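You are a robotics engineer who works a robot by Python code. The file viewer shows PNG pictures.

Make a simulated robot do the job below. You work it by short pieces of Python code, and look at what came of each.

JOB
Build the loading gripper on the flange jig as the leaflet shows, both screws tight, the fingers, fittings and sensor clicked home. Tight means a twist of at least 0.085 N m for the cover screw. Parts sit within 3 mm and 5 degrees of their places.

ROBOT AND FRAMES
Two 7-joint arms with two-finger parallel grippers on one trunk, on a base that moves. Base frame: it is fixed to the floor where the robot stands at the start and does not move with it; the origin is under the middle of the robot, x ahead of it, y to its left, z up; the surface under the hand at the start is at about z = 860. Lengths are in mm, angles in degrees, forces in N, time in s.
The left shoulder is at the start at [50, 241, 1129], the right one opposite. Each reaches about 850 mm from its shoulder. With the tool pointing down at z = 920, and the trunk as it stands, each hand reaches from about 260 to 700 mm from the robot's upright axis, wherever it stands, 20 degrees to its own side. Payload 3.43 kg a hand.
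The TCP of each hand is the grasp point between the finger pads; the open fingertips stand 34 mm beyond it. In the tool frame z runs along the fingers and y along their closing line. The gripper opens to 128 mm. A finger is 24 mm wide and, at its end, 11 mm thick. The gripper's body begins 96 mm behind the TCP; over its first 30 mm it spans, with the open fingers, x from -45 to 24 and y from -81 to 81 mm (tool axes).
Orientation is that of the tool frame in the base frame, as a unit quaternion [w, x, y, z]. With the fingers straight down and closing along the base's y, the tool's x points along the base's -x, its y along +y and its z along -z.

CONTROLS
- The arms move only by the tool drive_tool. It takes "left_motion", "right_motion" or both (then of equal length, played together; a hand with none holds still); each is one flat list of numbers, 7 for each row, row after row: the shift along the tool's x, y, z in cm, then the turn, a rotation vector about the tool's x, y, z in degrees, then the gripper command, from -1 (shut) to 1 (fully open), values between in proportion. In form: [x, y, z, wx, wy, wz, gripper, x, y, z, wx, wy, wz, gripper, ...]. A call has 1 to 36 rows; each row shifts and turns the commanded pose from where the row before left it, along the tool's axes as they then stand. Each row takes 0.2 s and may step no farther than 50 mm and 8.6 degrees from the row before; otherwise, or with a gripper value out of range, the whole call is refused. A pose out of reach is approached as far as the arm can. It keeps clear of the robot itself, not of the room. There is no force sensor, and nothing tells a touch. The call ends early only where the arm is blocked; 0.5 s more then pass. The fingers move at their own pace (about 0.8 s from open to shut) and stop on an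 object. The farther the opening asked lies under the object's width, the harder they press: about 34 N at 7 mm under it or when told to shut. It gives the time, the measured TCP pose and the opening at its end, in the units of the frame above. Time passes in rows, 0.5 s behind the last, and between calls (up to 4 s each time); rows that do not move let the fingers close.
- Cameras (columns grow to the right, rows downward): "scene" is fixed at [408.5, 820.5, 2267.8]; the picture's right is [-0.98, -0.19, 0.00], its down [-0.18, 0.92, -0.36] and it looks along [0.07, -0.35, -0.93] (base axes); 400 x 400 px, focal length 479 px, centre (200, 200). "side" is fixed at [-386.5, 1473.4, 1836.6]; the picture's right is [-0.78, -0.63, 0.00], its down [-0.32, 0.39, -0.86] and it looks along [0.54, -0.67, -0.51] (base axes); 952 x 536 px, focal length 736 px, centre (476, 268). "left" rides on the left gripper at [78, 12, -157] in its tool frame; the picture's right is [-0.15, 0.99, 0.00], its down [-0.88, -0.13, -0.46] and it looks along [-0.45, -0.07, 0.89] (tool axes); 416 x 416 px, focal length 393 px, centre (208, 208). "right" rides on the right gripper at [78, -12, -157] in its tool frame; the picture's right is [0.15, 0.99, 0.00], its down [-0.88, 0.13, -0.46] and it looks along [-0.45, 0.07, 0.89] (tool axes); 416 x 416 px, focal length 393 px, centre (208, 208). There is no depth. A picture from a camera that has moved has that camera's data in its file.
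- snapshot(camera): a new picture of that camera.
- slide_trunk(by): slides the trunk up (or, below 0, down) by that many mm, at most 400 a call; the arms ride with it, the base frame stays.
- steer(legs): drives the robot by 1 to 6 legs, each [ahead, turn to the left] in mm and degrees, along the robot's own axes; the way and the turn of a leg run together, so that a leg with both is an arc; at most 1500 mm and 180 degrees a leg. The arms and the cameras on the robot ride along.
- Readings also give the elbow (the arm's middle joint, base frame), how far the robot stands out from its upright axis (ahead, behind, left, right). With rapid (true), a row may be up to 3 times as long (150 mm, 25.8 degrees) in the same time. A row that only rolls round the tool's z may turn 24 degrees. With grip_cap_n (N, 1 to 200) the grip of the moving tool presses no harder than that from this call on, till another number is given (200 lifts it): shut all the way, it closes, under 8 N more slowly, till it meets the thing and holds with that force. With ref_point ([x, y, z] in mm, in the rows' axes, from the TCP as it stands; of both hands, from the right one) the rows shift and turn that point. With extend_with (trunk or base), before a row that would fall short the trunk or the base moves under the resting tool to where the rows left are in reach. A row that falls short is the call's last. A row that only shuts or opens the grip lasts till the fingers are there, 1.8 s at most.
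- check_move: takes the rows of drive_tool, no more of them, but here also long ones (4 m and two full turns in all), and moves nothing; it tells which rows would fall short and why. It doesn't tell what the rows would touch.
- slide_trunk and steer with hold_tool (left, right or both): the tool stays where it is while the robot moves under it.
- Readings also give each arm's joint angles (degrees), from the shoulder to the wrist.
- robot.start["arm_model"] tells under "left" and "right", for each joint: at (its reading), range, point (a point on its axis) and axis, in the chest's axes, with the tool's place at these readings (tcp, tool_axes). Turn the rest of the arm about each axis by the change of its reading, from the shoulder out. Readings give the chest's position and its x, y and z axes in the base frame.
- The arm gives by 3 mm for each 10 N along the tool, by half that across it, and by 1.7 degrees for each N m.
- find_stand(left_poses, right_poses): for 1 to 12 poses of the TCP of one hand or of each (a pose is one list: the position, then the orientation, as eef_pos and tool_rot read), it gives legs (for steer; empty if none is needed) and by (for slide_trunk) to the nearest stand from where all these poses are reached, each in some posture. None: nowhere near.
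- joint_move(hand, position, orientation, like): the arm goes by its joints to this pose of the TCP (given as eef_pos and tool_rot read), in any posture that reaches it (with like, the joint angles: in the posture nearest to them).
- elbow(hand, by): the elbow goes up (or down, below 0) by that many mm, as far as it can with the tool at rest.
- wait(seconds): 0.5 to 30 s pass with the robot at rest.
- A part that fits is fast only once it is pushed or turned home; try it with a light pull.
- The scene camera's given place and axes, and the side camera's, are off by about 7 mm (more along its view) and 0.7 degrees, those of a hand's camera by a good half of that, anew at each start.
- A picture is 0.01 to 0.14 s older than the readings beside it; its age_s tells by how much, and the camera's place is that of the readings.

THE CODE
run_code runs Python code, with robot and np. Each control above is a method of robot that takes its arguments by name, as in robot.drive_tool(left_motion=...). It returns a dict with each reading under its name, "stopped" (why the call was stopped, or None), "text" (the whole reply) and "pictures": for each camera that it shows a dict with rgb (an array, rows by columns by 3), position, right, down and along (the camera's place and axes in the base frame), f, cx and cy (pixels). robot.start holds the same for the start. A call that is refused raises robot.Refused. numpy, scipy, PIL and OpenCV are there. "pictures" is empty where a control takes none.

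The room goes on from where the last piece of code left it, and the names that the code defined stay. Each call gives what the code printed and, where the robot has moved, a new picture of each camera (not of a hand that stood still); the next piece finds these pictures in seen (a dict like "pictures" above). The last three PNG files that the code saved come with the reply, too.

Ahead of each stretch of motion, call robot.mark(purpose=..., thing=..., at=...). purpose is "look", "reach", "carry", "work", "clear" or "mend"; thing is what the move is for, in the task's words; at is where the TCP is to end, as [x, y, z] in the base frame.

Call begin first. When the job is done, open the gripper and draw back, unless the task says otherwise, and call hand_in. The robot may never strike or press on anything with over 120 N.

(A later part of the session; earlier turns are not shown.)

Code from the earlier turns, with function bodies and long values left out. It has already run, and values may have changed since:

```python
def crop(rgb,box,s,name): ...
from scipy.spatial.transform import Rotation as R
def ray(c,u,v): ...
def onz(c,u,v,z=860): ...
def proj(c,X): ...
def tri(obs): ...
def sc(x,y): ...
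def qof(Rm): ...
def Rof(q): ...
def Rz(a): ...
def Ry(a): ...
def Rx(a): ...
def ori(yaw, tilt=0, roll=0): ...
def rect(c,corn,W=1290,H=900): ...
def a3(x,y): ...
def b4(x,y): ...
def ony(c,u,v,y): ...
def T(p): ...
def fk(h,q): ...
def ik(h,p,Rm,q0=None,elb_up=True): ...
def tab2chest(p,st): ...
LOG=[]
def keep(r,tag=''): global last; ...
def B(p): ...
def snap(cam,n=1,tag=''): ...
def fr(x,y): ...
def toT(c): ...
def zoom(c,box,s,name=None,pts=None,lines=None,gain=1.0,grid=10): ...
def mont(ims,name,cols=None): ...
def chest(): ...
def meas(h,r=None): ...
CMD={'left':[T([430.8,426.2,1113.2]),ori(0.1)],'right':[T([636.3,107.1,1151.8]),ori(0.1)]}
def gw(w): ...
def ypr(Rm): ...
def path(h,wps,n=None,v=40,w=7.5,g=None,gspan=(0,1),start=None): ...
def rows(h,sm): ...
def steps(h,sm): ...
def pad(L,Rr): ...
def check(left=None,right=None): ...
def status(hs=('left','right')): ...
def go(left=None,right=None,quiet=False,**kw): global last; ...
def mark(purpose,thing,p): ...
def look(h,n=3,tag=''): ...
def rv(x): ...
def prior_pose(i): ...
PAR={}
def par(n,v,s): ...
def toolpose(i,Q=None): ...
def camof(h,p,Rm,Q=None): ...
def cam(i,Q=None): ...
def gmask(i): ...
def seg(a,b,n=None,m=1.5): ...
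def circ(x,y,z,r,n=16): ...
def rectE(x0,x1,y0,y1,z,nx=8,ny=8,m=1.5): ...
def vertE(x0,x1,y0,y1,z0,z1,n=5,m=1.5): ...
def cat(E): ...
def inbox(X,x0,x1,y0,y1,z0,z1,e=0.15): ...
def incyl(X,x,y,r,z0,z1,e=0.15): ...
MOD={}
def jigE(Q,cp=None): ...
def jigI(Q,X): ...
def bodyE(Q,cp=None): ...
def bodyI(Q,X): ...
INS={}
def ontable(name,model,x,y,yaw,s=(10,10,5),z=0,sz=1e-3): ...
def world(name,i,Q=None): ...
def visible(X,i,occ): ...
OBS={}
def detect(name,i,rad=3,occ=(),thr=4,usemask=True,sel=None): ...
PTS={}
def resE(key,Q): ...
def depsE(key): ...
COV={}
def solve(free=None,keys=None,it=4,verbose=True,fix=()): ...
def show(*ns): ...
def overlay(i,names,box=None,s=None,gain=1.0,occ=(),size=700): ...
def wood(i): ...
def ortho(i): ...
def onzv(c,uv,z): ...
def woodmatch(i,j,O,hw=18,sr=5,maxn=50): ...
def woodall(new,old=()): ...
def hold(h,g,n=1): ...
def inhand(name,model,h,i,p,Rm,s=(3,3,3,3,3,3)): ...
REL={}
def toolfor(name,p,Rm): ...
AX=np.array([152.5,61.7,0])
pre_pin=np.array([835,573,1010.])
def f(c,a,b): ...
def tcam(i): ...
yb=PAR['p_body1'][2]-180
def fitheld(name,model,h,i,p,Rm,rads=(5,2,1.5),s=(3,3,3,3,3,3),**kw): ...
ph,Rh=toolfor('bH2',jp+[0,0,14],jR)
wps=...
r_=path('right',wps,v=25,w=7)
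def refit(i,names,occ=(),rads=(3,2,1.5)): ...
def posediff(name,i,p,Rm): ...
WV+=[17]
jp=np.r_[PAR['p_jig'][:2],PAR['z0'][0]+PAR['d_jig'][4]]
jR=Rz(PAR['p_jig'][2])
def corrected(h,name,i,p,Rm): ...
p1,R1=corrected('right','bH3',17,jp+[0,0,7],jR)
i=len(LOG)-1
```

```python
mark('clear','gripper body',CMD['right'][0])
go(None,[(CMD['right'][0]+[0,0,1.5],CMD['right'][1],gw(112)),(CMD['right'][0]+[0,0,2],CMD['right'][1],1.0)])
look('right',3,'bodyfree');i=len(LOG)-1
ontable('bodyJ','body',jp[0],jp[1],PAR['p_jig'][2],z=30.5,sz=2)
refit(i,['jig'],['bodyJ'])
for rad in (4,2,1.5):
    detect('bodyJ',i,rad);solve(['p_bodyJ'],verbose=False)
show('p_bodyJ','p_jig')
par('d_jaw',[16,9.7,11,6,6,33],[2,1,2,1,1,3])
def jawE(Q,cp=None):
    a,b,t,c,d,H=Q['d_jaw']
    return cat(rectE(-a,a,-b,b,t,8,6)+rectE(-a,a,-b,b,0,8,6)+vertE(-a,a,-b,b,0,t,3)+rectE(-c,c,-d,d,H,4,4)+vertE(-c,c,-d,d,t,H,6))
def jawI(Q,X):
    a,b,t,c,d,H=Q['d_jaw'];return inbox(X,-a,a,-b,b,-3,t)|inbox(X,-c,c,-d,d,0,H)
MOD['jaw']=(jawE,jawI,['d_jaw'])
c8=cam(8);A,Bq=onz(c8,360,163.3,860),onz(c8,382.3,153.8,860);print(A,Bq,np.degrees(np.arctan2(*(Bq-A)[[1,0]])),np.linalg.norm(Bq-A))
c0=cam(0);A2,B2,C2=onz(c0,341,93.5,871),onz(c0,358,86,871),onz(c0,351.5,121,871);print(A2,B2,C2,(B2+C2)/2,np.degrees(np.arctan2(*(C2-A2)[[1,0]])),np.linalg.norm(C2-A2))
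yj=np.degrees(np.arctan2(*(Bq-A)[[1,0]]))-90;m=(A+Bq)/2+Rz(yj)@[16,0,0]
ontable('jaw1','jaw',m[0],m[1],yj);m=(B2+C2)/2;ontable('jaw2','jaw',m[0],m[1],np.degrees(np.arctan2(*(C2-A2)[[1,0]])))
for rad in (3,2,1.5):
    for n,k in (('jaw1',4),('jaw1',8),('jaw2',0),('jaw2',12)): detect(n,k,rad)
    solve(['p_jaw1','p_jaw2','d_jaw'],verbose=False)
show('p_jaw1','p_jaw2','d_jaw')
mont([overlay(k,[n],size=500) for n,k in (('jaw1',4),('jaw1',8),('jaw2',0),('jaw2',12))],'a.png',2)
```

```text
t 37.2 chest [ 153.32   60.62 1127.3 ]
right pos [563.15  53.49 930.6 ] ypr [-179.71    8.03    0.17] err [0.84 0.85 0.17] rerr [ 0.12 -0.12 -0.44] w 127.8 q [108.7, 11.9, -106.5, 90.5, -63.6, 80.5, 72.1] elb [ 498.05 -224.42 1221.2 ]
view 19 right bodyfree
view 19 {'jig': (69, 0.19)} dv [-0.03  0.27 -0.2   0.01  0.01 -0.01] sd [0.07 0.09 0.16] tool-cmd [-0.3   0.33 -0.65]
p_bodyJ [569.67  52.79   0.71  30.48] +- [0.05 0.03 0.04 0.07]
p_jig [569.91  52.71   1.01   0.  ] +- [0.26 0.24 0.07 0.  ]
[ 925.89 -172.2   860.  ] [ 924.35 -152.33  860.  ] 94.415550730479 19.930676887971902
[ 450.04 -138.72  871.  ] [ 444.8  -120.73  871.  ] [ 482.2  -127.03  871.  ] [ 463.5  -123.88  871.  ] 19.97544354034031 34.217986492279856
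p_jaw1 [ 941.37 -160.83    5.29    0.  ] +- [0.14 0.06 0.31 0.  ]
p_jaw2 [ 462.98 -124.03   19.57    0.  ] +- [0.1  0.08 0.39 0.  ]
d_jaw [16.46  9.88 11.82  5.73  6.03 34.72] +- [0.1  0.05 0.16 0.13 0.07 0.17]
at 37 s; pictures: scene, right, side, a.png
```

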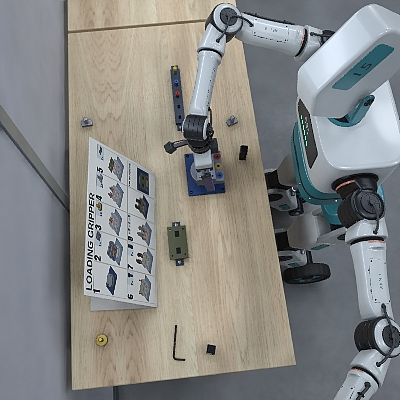

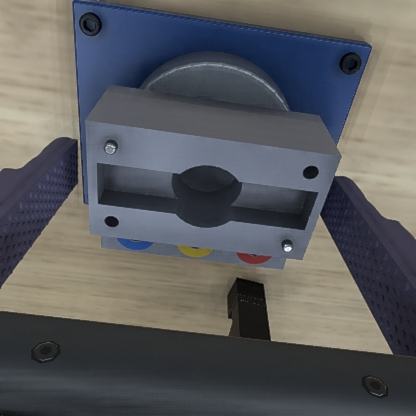

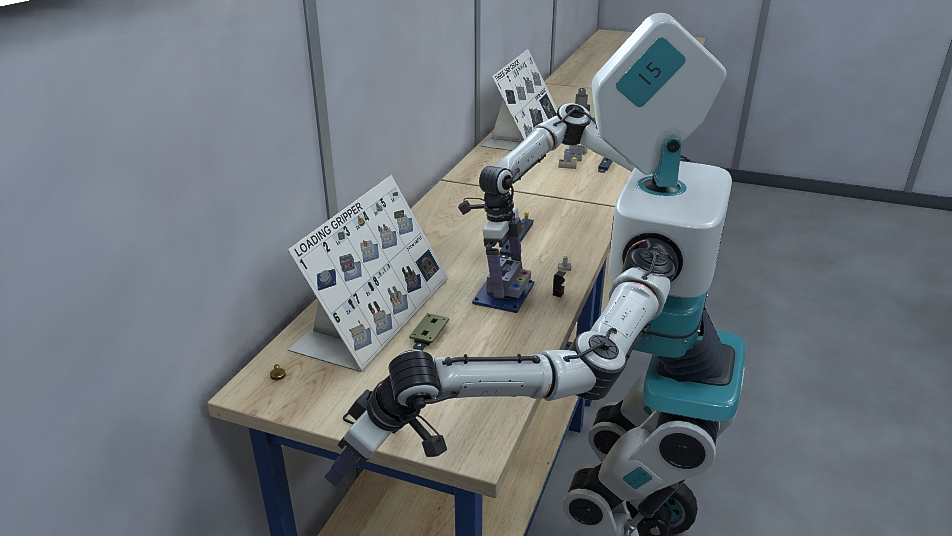

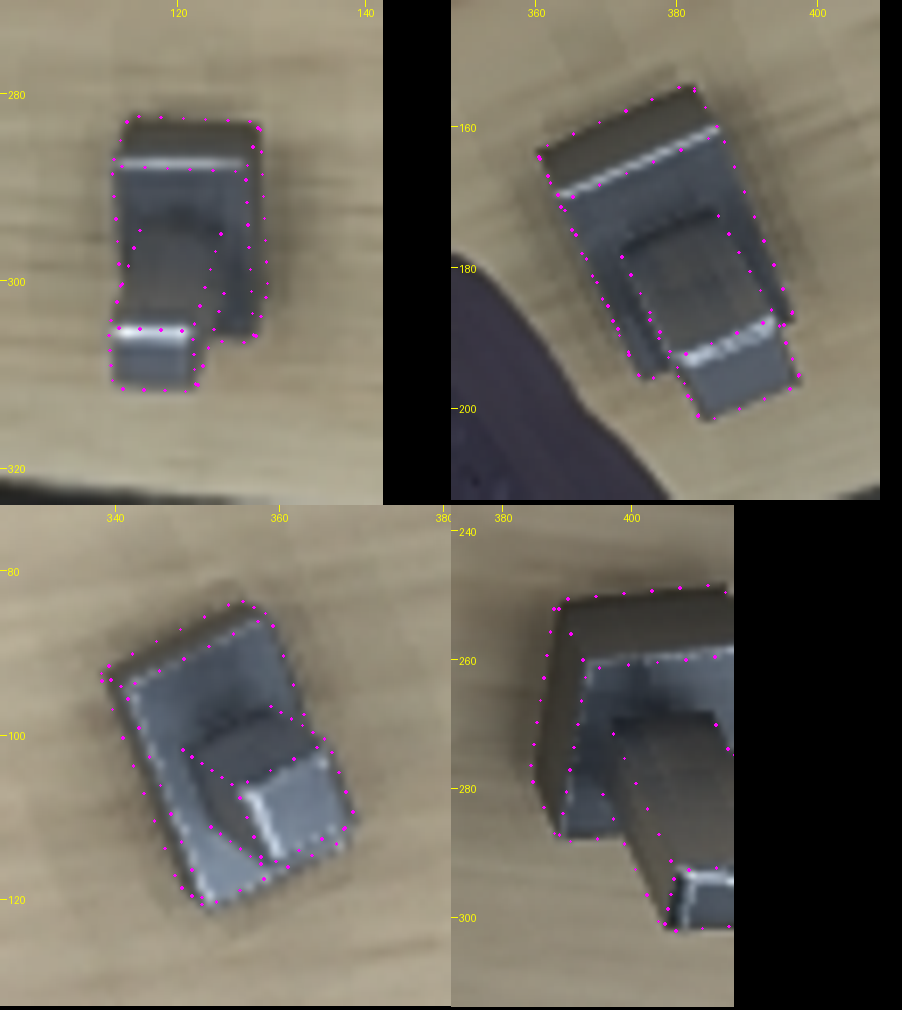

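```python
TIP=33.0
def tcp_from_tip(C,Rm): return np.asarray(C,float)-Rm[:,2]*TIP
def jawgrasp(name,t):
    x,y,a,_=PAR['p_'+name];Rm=ori(a-180,-t);return tcp_from_tip(np.array([x,y,PAR['z0'][0]+23.5])+Rz(a)@[3*t/33,0,0],Rm),Rm
pj,Rj=jawgrasp('jaw1',34);pre=pj-Rj[:,2]*50+[0,0,12]
p0=CMD['right'][0]
wps=[(p0+[0,0,55],CMD['right'][1]),(np.array([690,-75,1005]),ori(-177,-12)),(pre,Rj)]
r_=path('right',wps,v=36,g=gw(44),gspan=(.35,.9))
check(None,r_+path('right',[(pj,Rj)],start=(pre,Rj),n=4))
mark('reach','jaw',pre)
go(None,r_)
look('right',3,'prejaw1');i=len(LOG)-1
WV+=[i];woodall([i],WV)
for rad in (5,3,2,1.5):
    detect('jaw1',i,rad);solve(verbose=False,it=2)
show('p_jaw1','d_jaw','he_right','z0','v%d'%i)
overlay(i,['jaw1']).save('a.png')
```

```text
right (20, np.float64(42.0), np.float64(3.6))
every row is in reach
t 40.9 chest [ 153.53   62.33 1129.2 ]
right pos [ 899.16 -166.67  962.9 ] ypr [-174.74  -34.05   -0.18] err [ 0.93 -1.84 -1.53] rerr [ 0.15 -0.04  0.07] w 43.9 q [100.3, 24.8, -106.8, 52.5, -88.7, 54.4, 25.4] elb [ 491.41 -289.21 1174.2 ]
view 20 right prejaw1
p_jaw1 [ 941.53 -161.34    5.36    0.  ] +- [0.4  0.27 0.23 0.  ]
d_jaw [16.55  9.92 11.65  5.7   6.09 34.52] +- [0.08 0.05 0.19 0.1  0.06 0.2 ]
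he_right [ 1.68  2.29  2.1   0.16 -0.23 -0.03] +- [0.29 0.25 0.84 0.04 0.05 0.05]
z0 [859.75] +- [0.93]
v20 [-0.21  0.69  0.41  0.03  0.   -0.02] +- [0.45 0.36 0.42 0.06 0.06 0.05]
at 41 s; pictures: scene, right, side, a.png
```

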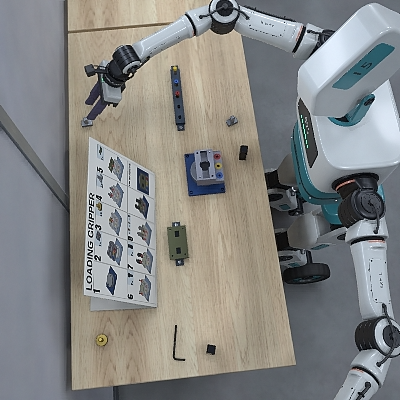

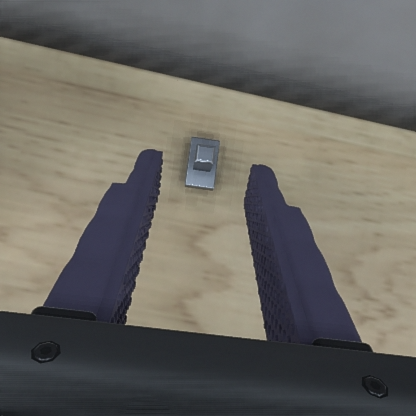

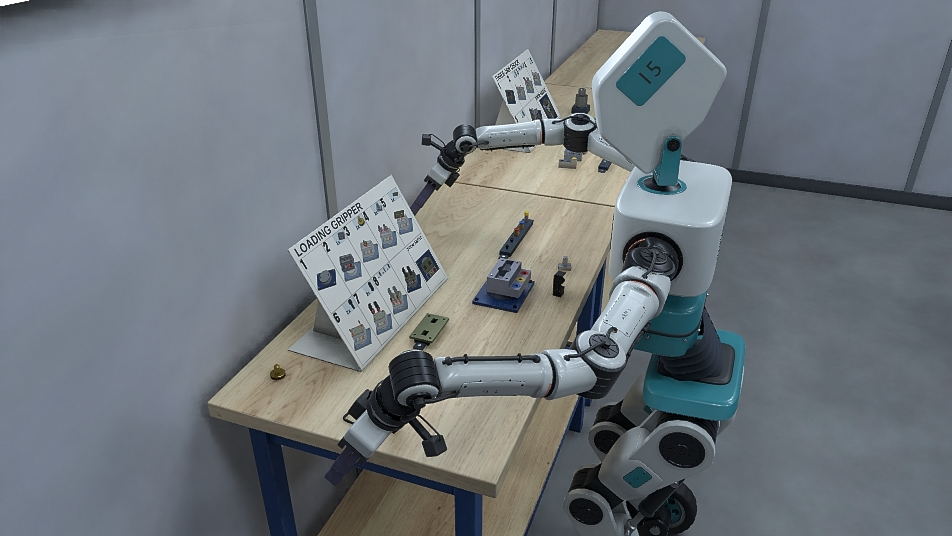

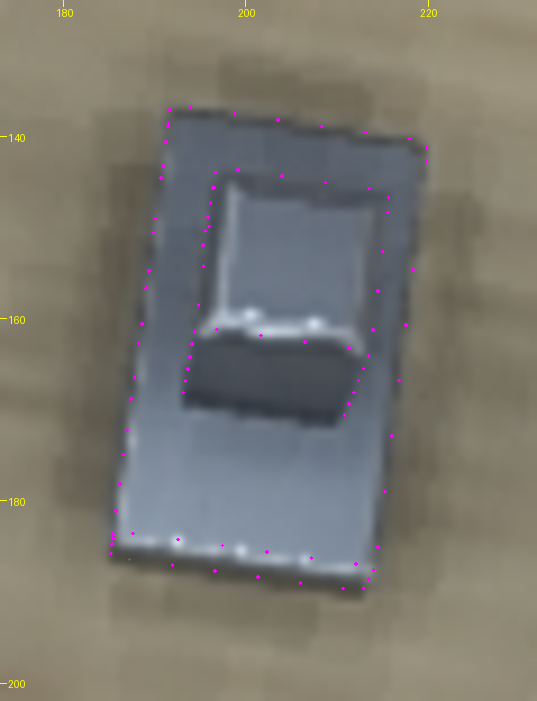

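```python
def off(i): return toolpose(i)[0]-LOG[i]['cmd'][0]
print(off(20))
pj,Rj=jawgrasp('jaw1',34);pj=pj-0.7*off(20)
mark('reach','jaw',pj)
s=path('right',[(pj,Rj)],v=22,g=gw(30))
go(None,s+[(pj,Rj,-1)]*2)
look('right',3,'gripjaw1');i=len(LOG)-1
fitheld('jH','jaw','right',i,*INS['jaw1'][1](PAR,i),s=(1.5,1.5,1.5,1,1,1))
overlay(i,['jH'],(150,90,270,230),6).save('a.png')
```

```text
[-0.19 -0.72 -0.85]
t 43.2 chest [ 153.63   62.31 1129.2 ]
right pos [ 927.49 -162.58  910.9 ] ypr [-174.6   -34.42   -0.19] err [ 1.12 -0.31 -0.3 ] rerr [ 0.19 -0.41  0.15] w 11.0 q [92.3, 17.3, -104.9, 37.0, -86.7, 50.1, 17.1] elb [ 503.9 -251.1 1136.7]
view 21 right gripjaw1
jH 14 res 0.1270483184029599 d [-0.81 -0.    0.42 -0.12 -1.71  0.29] sd [0.45 1.5  0.92 0.98 0.38 0.91] rel [-17.03   0.17  50.41]
at 43 s; pictures: scene, right, side, a.png
```

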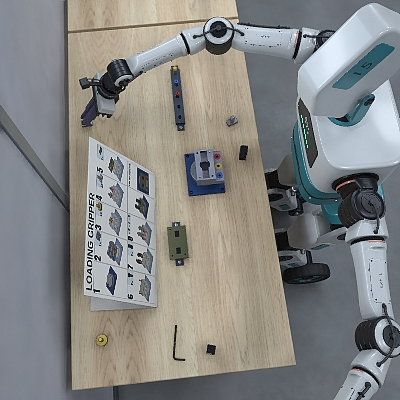

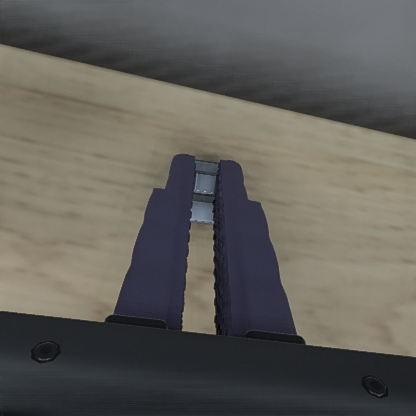

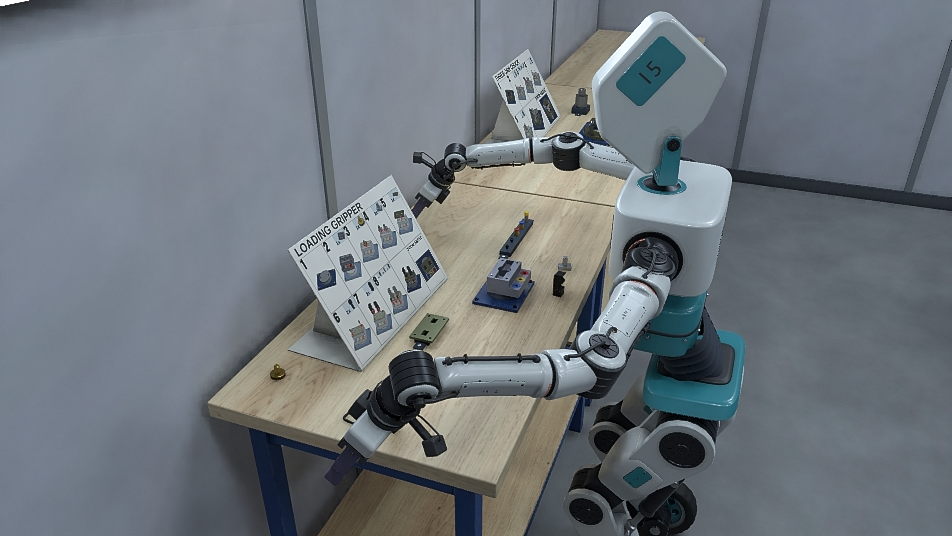

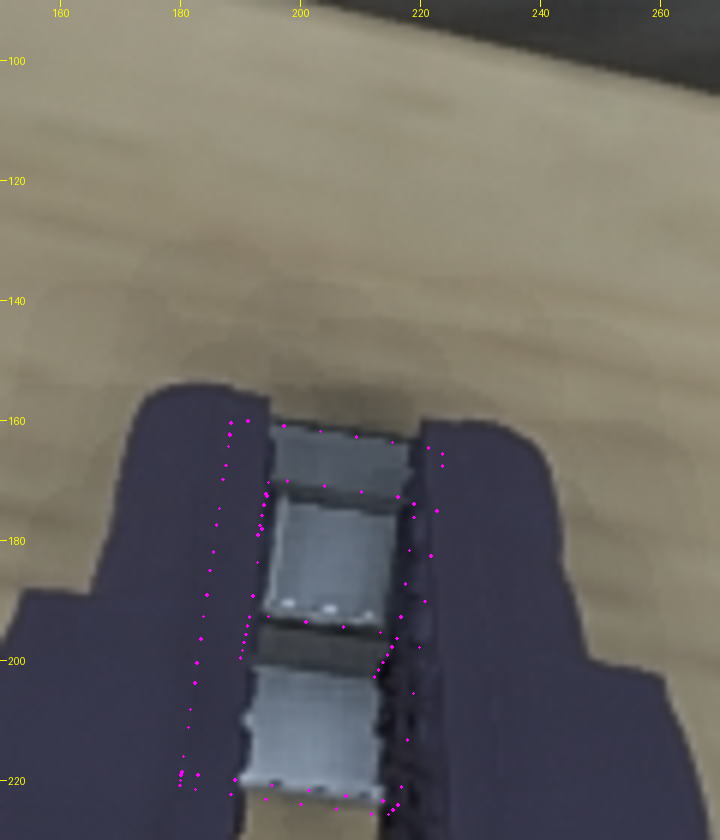

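```python
def woodloc(i,refs,names=(),occ=()):
    O={j:ortho(j) for j in list(refs)+[i]}
    n=[woodmatch(min(i,j),max(i,j),O) for j in refs];
    for rad in (3,2,1.5):
        for nm in names: detect(nm,i,rad,occ=[o for o in list(names)+list(occ) if o!=nm])
        solve(['v%d'%i],verbose=False)
    print('view',i,n,'dv',PAR['v%d'%i],'sd',COV['v%d'%i][:3],'tool-cmd',off(i))
woodloc(21,[20,4,8])
inhand('jH','jaw','right',21,*INS['jaw1'][1](PAR,21));t,r=REL['jH']();print(t,R.from_matrix(r).as_euler('ZYX',degrees=True))
overlay(21,['jH'],(170,140,240,240),7).save('a.png')
wait_r=np.array([570,-85,1015.]);w0=AX+Rz(25)@(wait_r-AX);print(w0)
wps=[(CMD['right'][0]+[-12,0,45],CMD['right'][1]),(np.array([760,-110,1005]),ori(-135,-34)),(np.array([640,30,1018]),ori(-85,-34)),(w0,ori(-64,-34))]
r_=path('right',wps,v=36,w=7.6)
check(None,r_)
```

```text
view 21 [0, 5, 0] dv [-0.47 -0.01  0.13 -0.    0.01 -0.  ] sd [0.13 0.22 0.4 ] tool-cmd [-0.06 -0.51 -0.9 ]
[-15.9    0.2   50.36] [  0.3  -34.35 179.67]
[ 592.88  105.19 1015.  ]
right (19, np.float64(35.0), np.float64(6.9))
every row is in reach
at 43 s; pictures: scene, side, a.png
```

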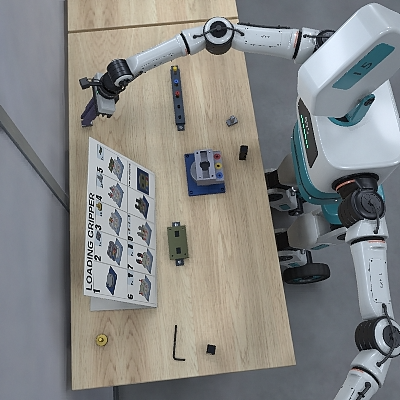

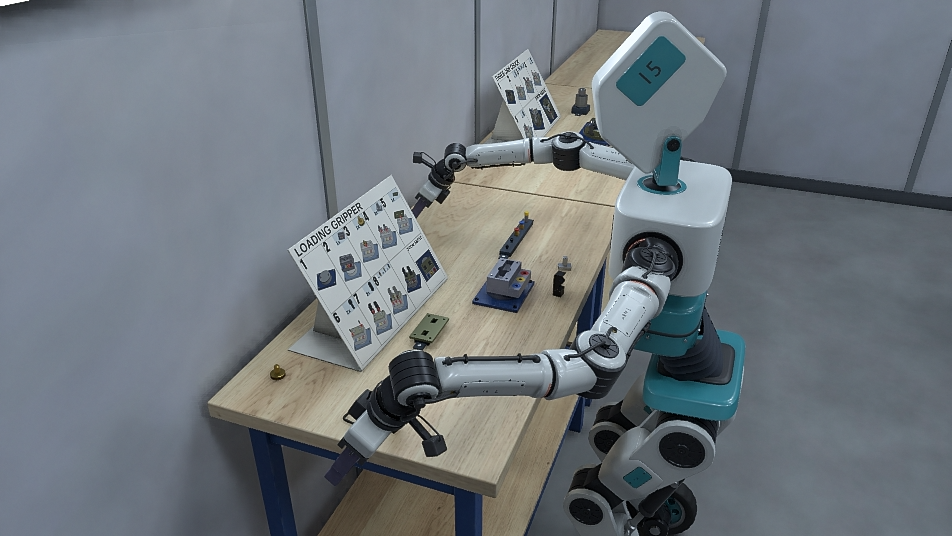

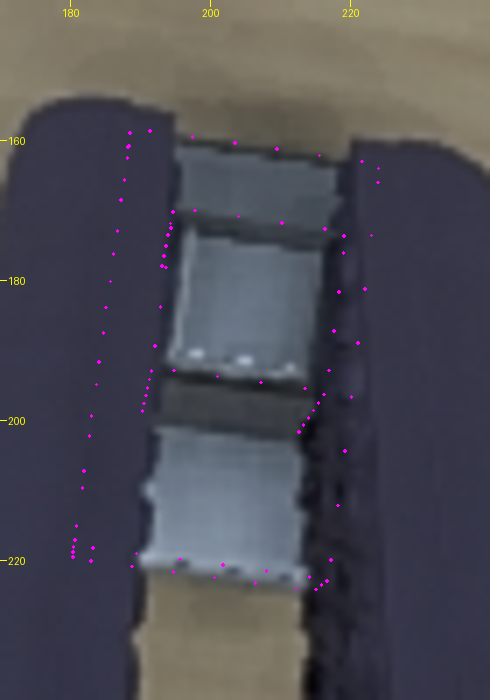

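```python
mark('carry','jaw',w0)
go(None,r_)
def steer(legs):
    global last
    c0,R0c=chest();r=robot.steer(legs=legs);last=r;c1,R1c=chest()
    a=np.degrees(np.arctan2(R1c[1,0],R1c[0,0])-np.arctan2(R0c[1,0],R0c[0,0]))
    for h in CMD: CMD[h]=[T(c1)+Rz(a)@(CMD[h][0]-T(c0)),Rz(a)@CMD[h][1]]
    print(r['stopped'],'turned',a,'chest',T(c1));status();return r
if last['right_grip_width']>9:
    look('right',2,'jaw over jig')
    mark('reach','pinion',pre_pin)
    steer([[0,-25]])
    look('right',3,'waitjaw');look('left',3,'prepin')
```

```text
t 47.5 chest [ 153.76   61.01 1126.4 ]
right pos [ 592.54  104.84 1014.4 ] ypr [-64.25 -34.11  -0.07] err [-0.34 -0.35 -0.6 ] rerr [ 0.08  0.11 -0.21] w 11.0 q [99.0, 20.6, -87.7, 82.9, -54.9, 76.0, -54.7] elb [ 496.74 -268.04 1174.8 ]
view 22 right jaw over jig
None turned -25.045599341510158 chest [ 153.91   61.17 1126.4 ]
left pos [ 833.36  572.36 1008.9 ] ypr [-29.83  31.93  -0.27] err [-2.61 -0.73 -1.1 ] rerr [-0.17  0.17  0.07] w 50.1 q [101.4, 88.5, -80.7, 47.6, 99.2, -83.3, -45.8] elb [ 456.1   525.61 1134.4 ]
right pos [ 568.94  -85.58 1014.  ] ypr [-88.82 -33.97  -0.06] err [-1.51 -0.88 -1.  ] rerr [-0.03  0.05  0.26] w 11.0 q [98.9, 20.5, -87.5, 82.7, -54.9, 76.3, -55.1] elb [ 320.84 -386.07 1173.8 ]
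view 23 right waitjaw
view 24 left prepin
at 49 s; pictures: scene, right, left, side
```

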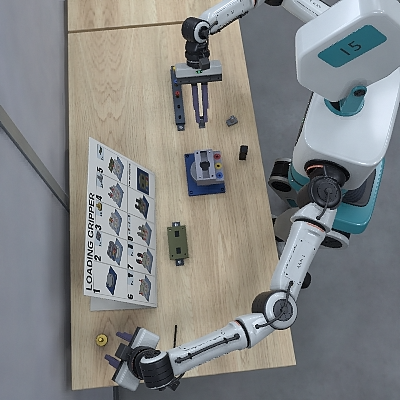

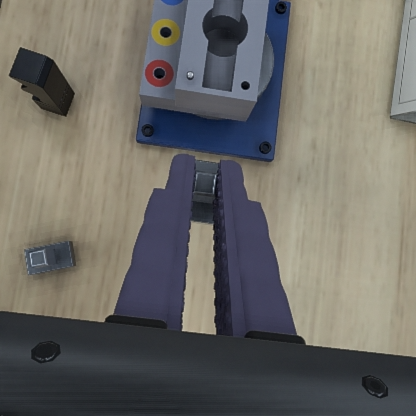

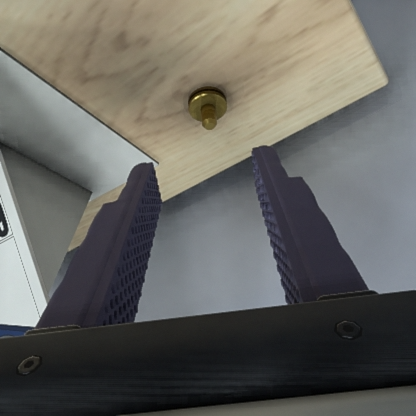

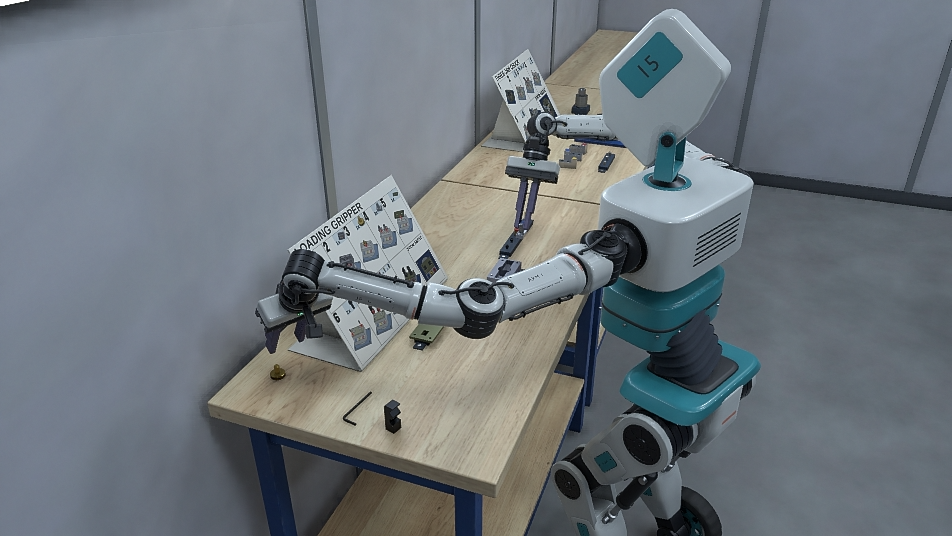

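```python
mont([zoom(LOG[3],(60,160,110,225),8,gain=1.8,grid=5),zoom(LOG[3],(315,120,365,185),8,gain=1.8,grid=5),zoom(LOG[24],(180,75,240,140),8,gain=1.4,grid=5)],'a.png',3)
def silh(x,y,r,z0,z1,cp,n=6):
    d=np.array([cp[0]-x,cp[1]-y]);L=np.linalg.norm(d);a=np.arctan2(d[1],d[0]);b=np.arccos(min(1,r/L))
    return [seg((x+r*np.cos(a+s*b),y+r*np.sin(a+s*b),z0),(x+r*np.cos(a+s*b),y+r*np.sin(a+s*b),z1),n,1.0) for s in(-1,1)]
par('d_pin',[15,7,5.5,28,4.5],[1,2,1,3,1])
def pinE(Q,cp):
    r,t,s,H,s2=Q['d_pin'];a=np.arange(32)*2*np.pi/32
    return cat([circ(0,0,0.3,r-.3,32),circ(0,0,t,r-.3,32),circ(0,0,H,s2,16)]+silh(0,0,r,0,t,cp,3)+silh(0,0,s,t+2,H-2,cp,8))
def pinI(Q,X):
    r,t,s,H,s2=Q['d_pin'];return incyl(X,0,0,r-.3,-2,t)|incyl(X,0,0,s-.3,0,H-1)
MOD['pin']=(pinE,pinI,['d_pin'])
X,e=tri([(cam(9),347.8,80.5),(cam(24),209.3,124)]);print(X,e)
ontable('pin0','pin',X[0],X[1],0,s=(10,10,1e-3))
for i in (22,23): refit(i,['jig','bodyJ'])
detect('jaw2',23,2);detect('bodyJ',18,1.5,occ=['jig']);OBS.pop(('bodyJ',18))
WV+=[9,22,23,24];woodall([9,22,23,24],WV)
for rad in (4,2,1.5):
    for i in (9,24): detect('pin0',i,rad)
    solve(verbose=False,it=2)
show('p_pin0','d_pin','he_left','he_right','z0','p_bodyJ','d_body','p_jaw2','v24','v9')
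mont([overlay(9,['pin0'],size=500),overlay(24,['pin0'],size=500),overlay(22,['bodyJ','jig'],size=500),overlay(23,['bodyJ','jig'],size=500)],'b.png',2)
```

```text
[904.11 534.53 884.42] [[-0.0, 0.0], [-0.0, -0.0]]
view 22 {'jig': (17, 0.05), 'bodyJ': (159, 0.07)} dv [-0.47  0.76 -0.24  0.02  0.    0.01] sd [0.1  0.12 0.23] tool-cmd [-0.59 -0.03 -0.86]
view 23 {'jig': (62, 0.36), 'bodyJ': (196, 0.09)} dv [ 0.54  0.22  0.26  0.   -0.02 -0.04] sd [0.13 0.13 0.22] tool-cmd [-1.23 -0.62 -0.83]
p_pin0 [904.27 535.13   0.     0.  ] +- [0.71 0.61 0.   0.  ]
d_pin [16.    7.57  5.9  27.53  4.12] +- [0.07 0.21 0.12 0.27 0.17]
he_left [-0.17  0.5  -1.34 -0.25  0.32 -0.06] +- [0.57 0.54 0.65 0.06 0.06 0.05]
he_right [ 1.68  2.25  2.42  0.14 -0.23 -0.05] +- [0.21 0.21 0.48 0.03 0.03 0.04]
z0 [859.46] +- [0.57]
p_bodyJ [569.76  52.75   0.65  30.27] +- [0.19 0.19 0.05 0.17]
d_body [28.03 50.05 41.71 53.97 21.81 10.25 46.06 15.89 11.8  19.03 40.07  3.04 42.05 32.05 10.32  4.  ] +- [0.04 0.05 0.12 0.09 0.13 0.03 0.06 0.04 0.1  0.05 0.06 0.03 0.07 0.06 0.03 1.5 ]
p_jaw2 [ 463.15 -124.11   19.89    0.  ] +- [0.22 0.22 0.28 0.  ]
v24 [ 0.24  0.2   0.03  0.01 -0.01  0.01] +- [0.44 0.44 0.44 0.06 0.06 0.06]
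v9 [-0.24 -0.2  -0.29 -0.02  0.03  0.  ] +- [0.44 0.44 0.43 0.06 0.06 0.06]
at 49 s; pictures: a.png, b.png
```

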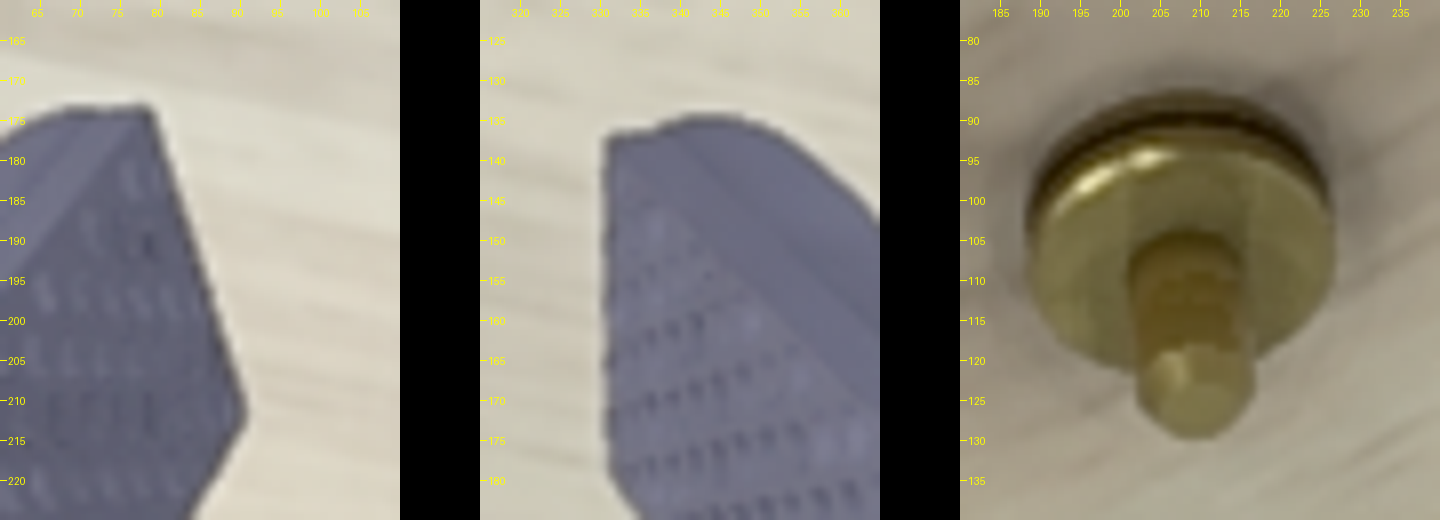

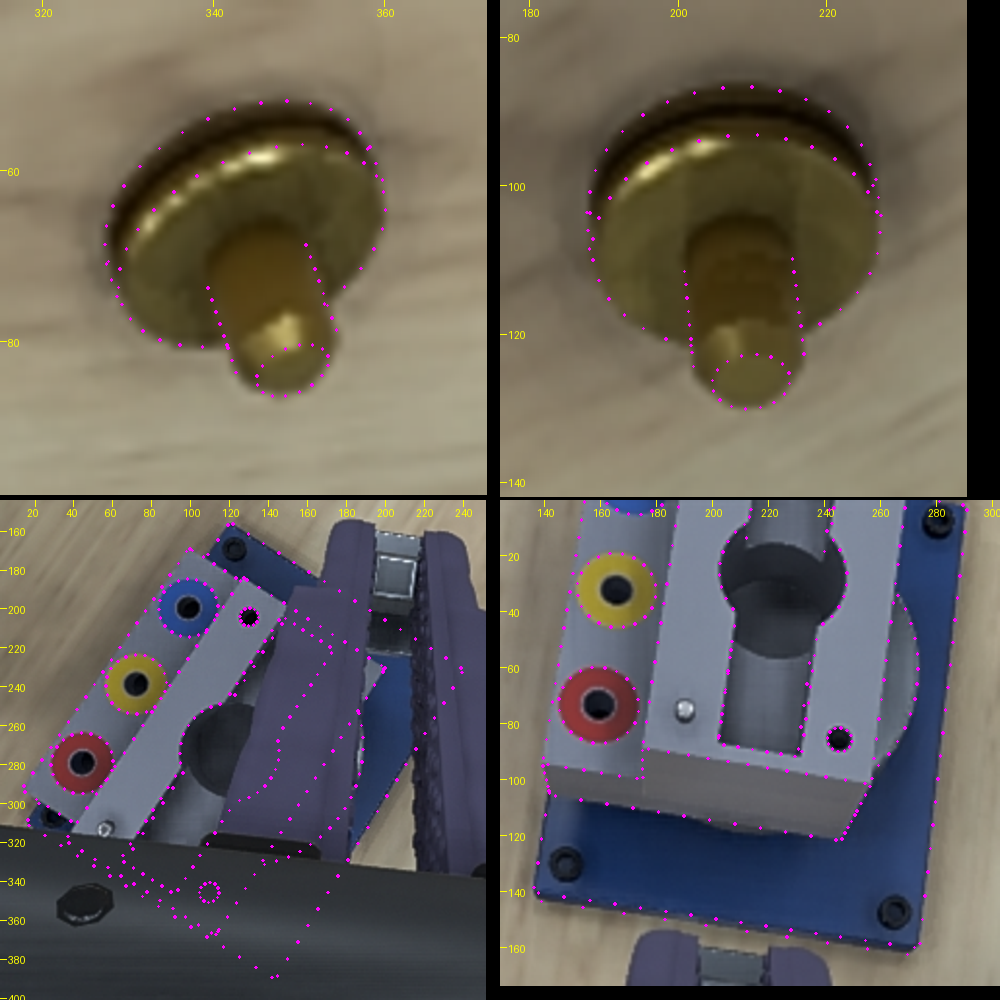

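```python
par('d_tip',[11.5,64.5,33,0],[1,.7,1.5,.7])
FC={'left':np.array([(79,172.8),(91,212),(330.3,136.7),(330.8,179)]),'right':np.array([(77.8,139.6),(78,183),(332.5,176),(320.5,214.5)])}
def fres(Q):
    a,b,z,x0=Q['d_tip'];X=np.array([(x0+a,-b,z),(x0-a,-b,z),(x0+a,b,z),(x0-a,b,z)])
    return np.r_[[(proj(camof(h,np.zeros(3),np.eye(3),Q),X)-FC[h]).ravel()/.6 for h in FC]].ravel()
PTS[('tips',)]=(fres,['d_tip','he_left','he_right'])
solve(verbose=False,it=3)
show('d_tip','he_left','he_right','z0','p_pin0','p_bodyJ');print(fres(PAR)*.6)
Rp=ori(-30,32);C=np.r_[PAR['p_pin0'][:2],PAR['z0'][0]+23.2]+Rz(-30)@[7.8,0,0];pp=tcp_from_tip(C,Rp);print(pp,off(24))
pp=pp-0.7*off(24)
l_=path('left',[(pp-Rp[:,2]*35+[0,0,8],Rp),(pp,Rp)],v=25,g=gw(34))
check(l_,None)
for s in (-1,1): print('rail end',pp+Rp@[-45,81*s,-96],pp+Rp@[24,81*s,-96],pp+Rp@[-45,81*s,-126])
```

```text
d_tip [11.55 64.87 33.51  0.59] +- [0.15 0.35 1.01 0.42]
he_left [-1.05  0.39 -1.72 -0.25  0.36 -0.03] +- [0.37 0.29 0.56 0.06 0.06 0.05]
he_right [ 1.76  2.32  2.18  0.14 -0.24 -0.02] +- [0.2  0.17 0.46 0.03 0.03 0.04]
z0 [859.9] +- [0.51]
p_pin0 [904.65 534.85   0.     0.  ] +- [0.65 0.49 0.   0.  ]
p_bodyJ [569.93  52.72   0.62  30.27] +- [0.16 0.16 0.05 0.17]
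[-0.06  0.24  0.29  0.03 -0.01  0.59 -0.17  0.6  -0.06  0.24 -0.01 -0.6   0.29 -0.42 -0.09  0.2 ]
[896.26 539.69 911.09] [-1.92 -0.22 -0.5 ]
left (7, np.float64(22.2), np.float64(0.0))
every row is in reach
rail end [ 846.09  476.06 1016.7 ] [795.42 505.32 980.14] [ 832.33  484.01 1042.14]
rail end [ 927.09  616.35 1016.7 ] [876.42 645.61 980.14] [ 913.33  624.3  1042.14]
at 49 s; pictures: scene, side
```

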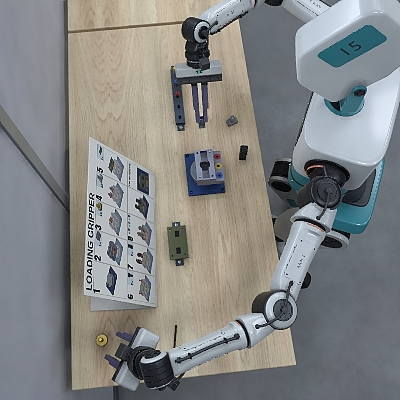

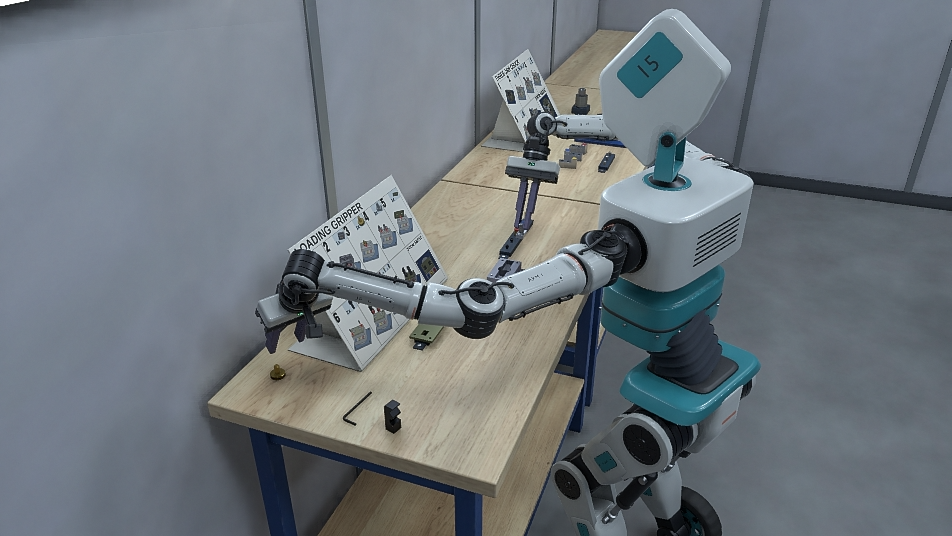

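```python
def plane(c,a,b):
    p,d1=ray(c,*a);_,d2=ray(c,*b);n=np.cross(d1,d2);n/=np.linalg.norm(n);return n,n@p
mont([zoom(LOG[24],(0,120,120,340),4,grid=20),zoom(LOG[9],(260,0,340,310),2.8,grid=20),zoom(LOG[5],(340,230,400,300),8)],'a.png')
n1,d1=plane(cam(9),(285.5,0),(315.5,300));n2,d2=plane(cam(24),(1,146),(35,322))
for z in (862,950,1000,1050,1110): print(np.linalg.solve([n1,n2,[0,0,1]],[d1,d2,z]))
print(onz(cam(5),375,248.5,860.5),onz(cam(4),295.5,176.5,860.5))
sn=toT(snap('scene',3));zoom(sn,(80,280,200,400),7,'b.png')
```

```text
[757.61 460.97 862.  ]
[795.46 456.68 950.  ]
[ 816.96  454.24 1000.  ]
[ 838.46  451.8  1050.  ]
[ 864.26  448.87 1110.  ]
[748.33 460.95 860.5 ] [729.75  40.17 860.5 ]
at 49 s; pictures: a.png, b.png
```

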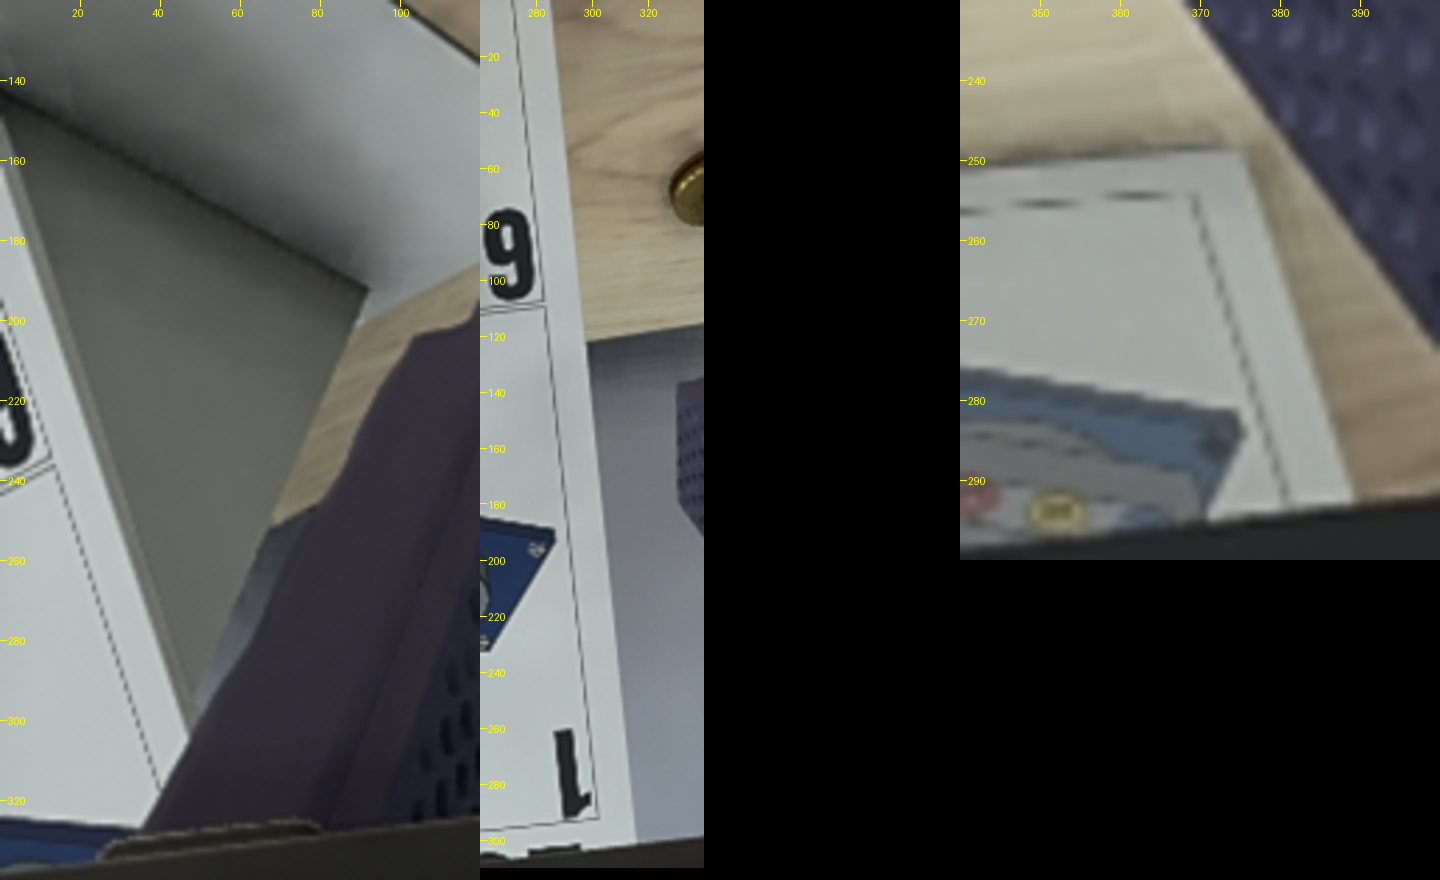

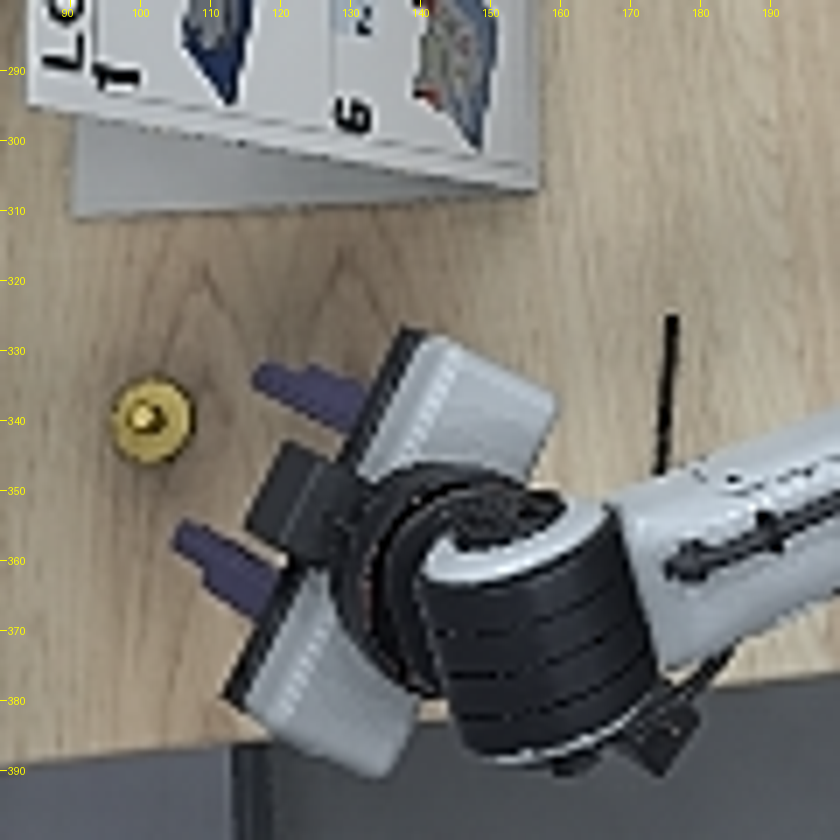

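```python
mark('reach','pinion',pp)
go(l_,None)
look('left',3,'atpin');i=len(LOG)-1
WV+=[i];woodall([i],WV)
for rad in (4,2,1.5):
    detect('pin0',i,rad);solve(['v%d'%i,'p_pin0','d_pin','v24','v9','he_left'],verbose=False,it=2)
show('p_pin0','d_pin','he_left');print(off(i))
p,Rm=toolpose(i);A=p+Rm@[12,0,33.5];print('corner',Rz(30)@(A-np.r_[PAR['p_pin0'][:2],PAR['z0'][0]]))
overlay(i,['pin0'],(140,100,280,240),6,gain=1.3).save('a.png')
```

```text
t 51.1 chest [ 153.76   61.01 1126.4 ]
left pos [895.16 539.87 910.7 ] ypr [-29.69  31.53   0.12] err [-2.44  0.02 -0.74] rerr [0.32 0.36 0.38] w 33.8 q [83.9, 76.5, -84.3, 33.6, 114.1, -68.1, -52.7] elb [ 508.17  491.71 1118.4 ]
view 25 left atpin
p_pin0 [904.75 534.84   0.     0.  ] +- [0.41 0.34 0.   0.  ]
d_pin [15.97  8.08  5.87 28.05  4.01] +- [0.05 0.13 0.07 0.15 0.09]
he_left [-1.06  0.38 -1.73 -0.25  0.36 -0.03] +- [0.15 0.19 0.1  0.02 0.02 0.01]
[-1.64 -0.46 -0.62]
corner [-2.55 -0.43 16.1 ]
at 51 s; pictures: scene, left, side, a.png
```

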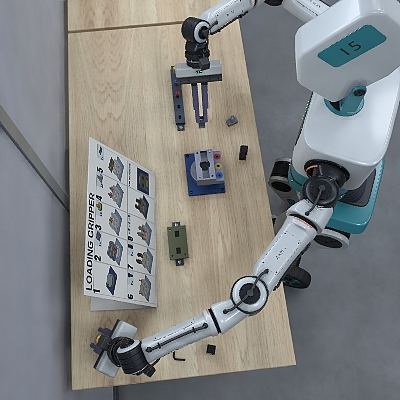

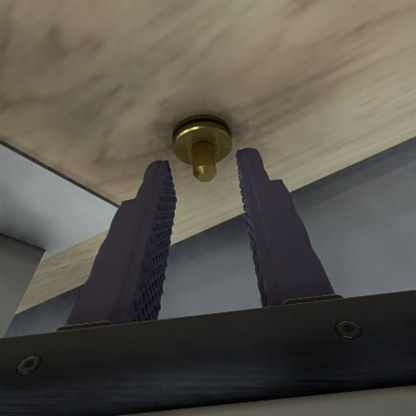

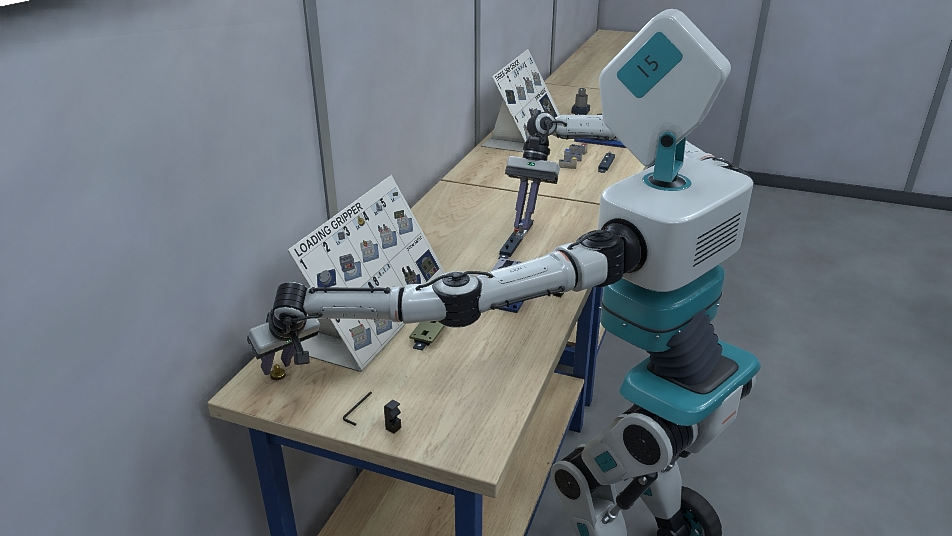

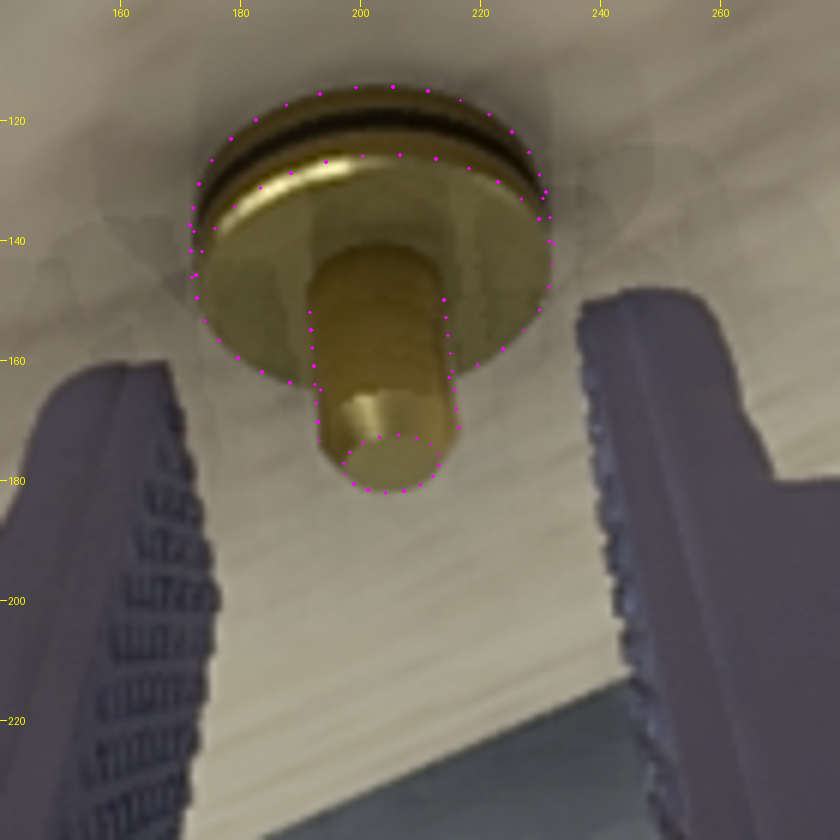

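```python
pp2=CMD['left'][0]+Rz(-30)@[0.8,0.4,-3];mark('reach','piston',pp2)
go([(pp2,Rp,gw(34)),(pp2,Rp,gw(24))]+[(pp2,Rp,-1)]*2,None)
look('left',3,'grippin');i=len(LOG)-1
woodloc(i,[25,24,9])
fitheld('pH','pin','left',i,*INS['pin0'][1](PAR,i),s=(1,1,1,1,1,1),rads=(3,2,1.5))
overlay(i,['pH'],(140,100,280,240),6,gain=1.3).save('a.png')
```

```text
t 52.4 chest [ 153.76   61.01 1126.4 ]
left pos [897.32 539.42 907.7 ] ypr [-30.13  31.65   0.02] err [-1.17 -0.38 -0.74] rerr [ 0.19  0.29 -0.12] w 10.9 q [83.4, 75.5, -84.0, 31.7, 114.7, -68.4, -54.2] elb [ 515.41  485.31 1115.7 ]
view 26 left grippin
view 26 [5, 5, 0] dv [-0.42  0.39  0.11  0.02 -0.01 -0.01] sd [0.23 0.18 0.23] tool-cmd [-0.82 -0.59 -0.7 ]
pH 67 res 0.15443047794008835 d [-0.22  0.32  0.66 -0.09  0.33  0.05] sd [0.17 0.1  0.49 0.59 0.62 0.86] rel [17.81  0.07 45.74]
at 52 s; pictures: scene, left, side, a.png
```

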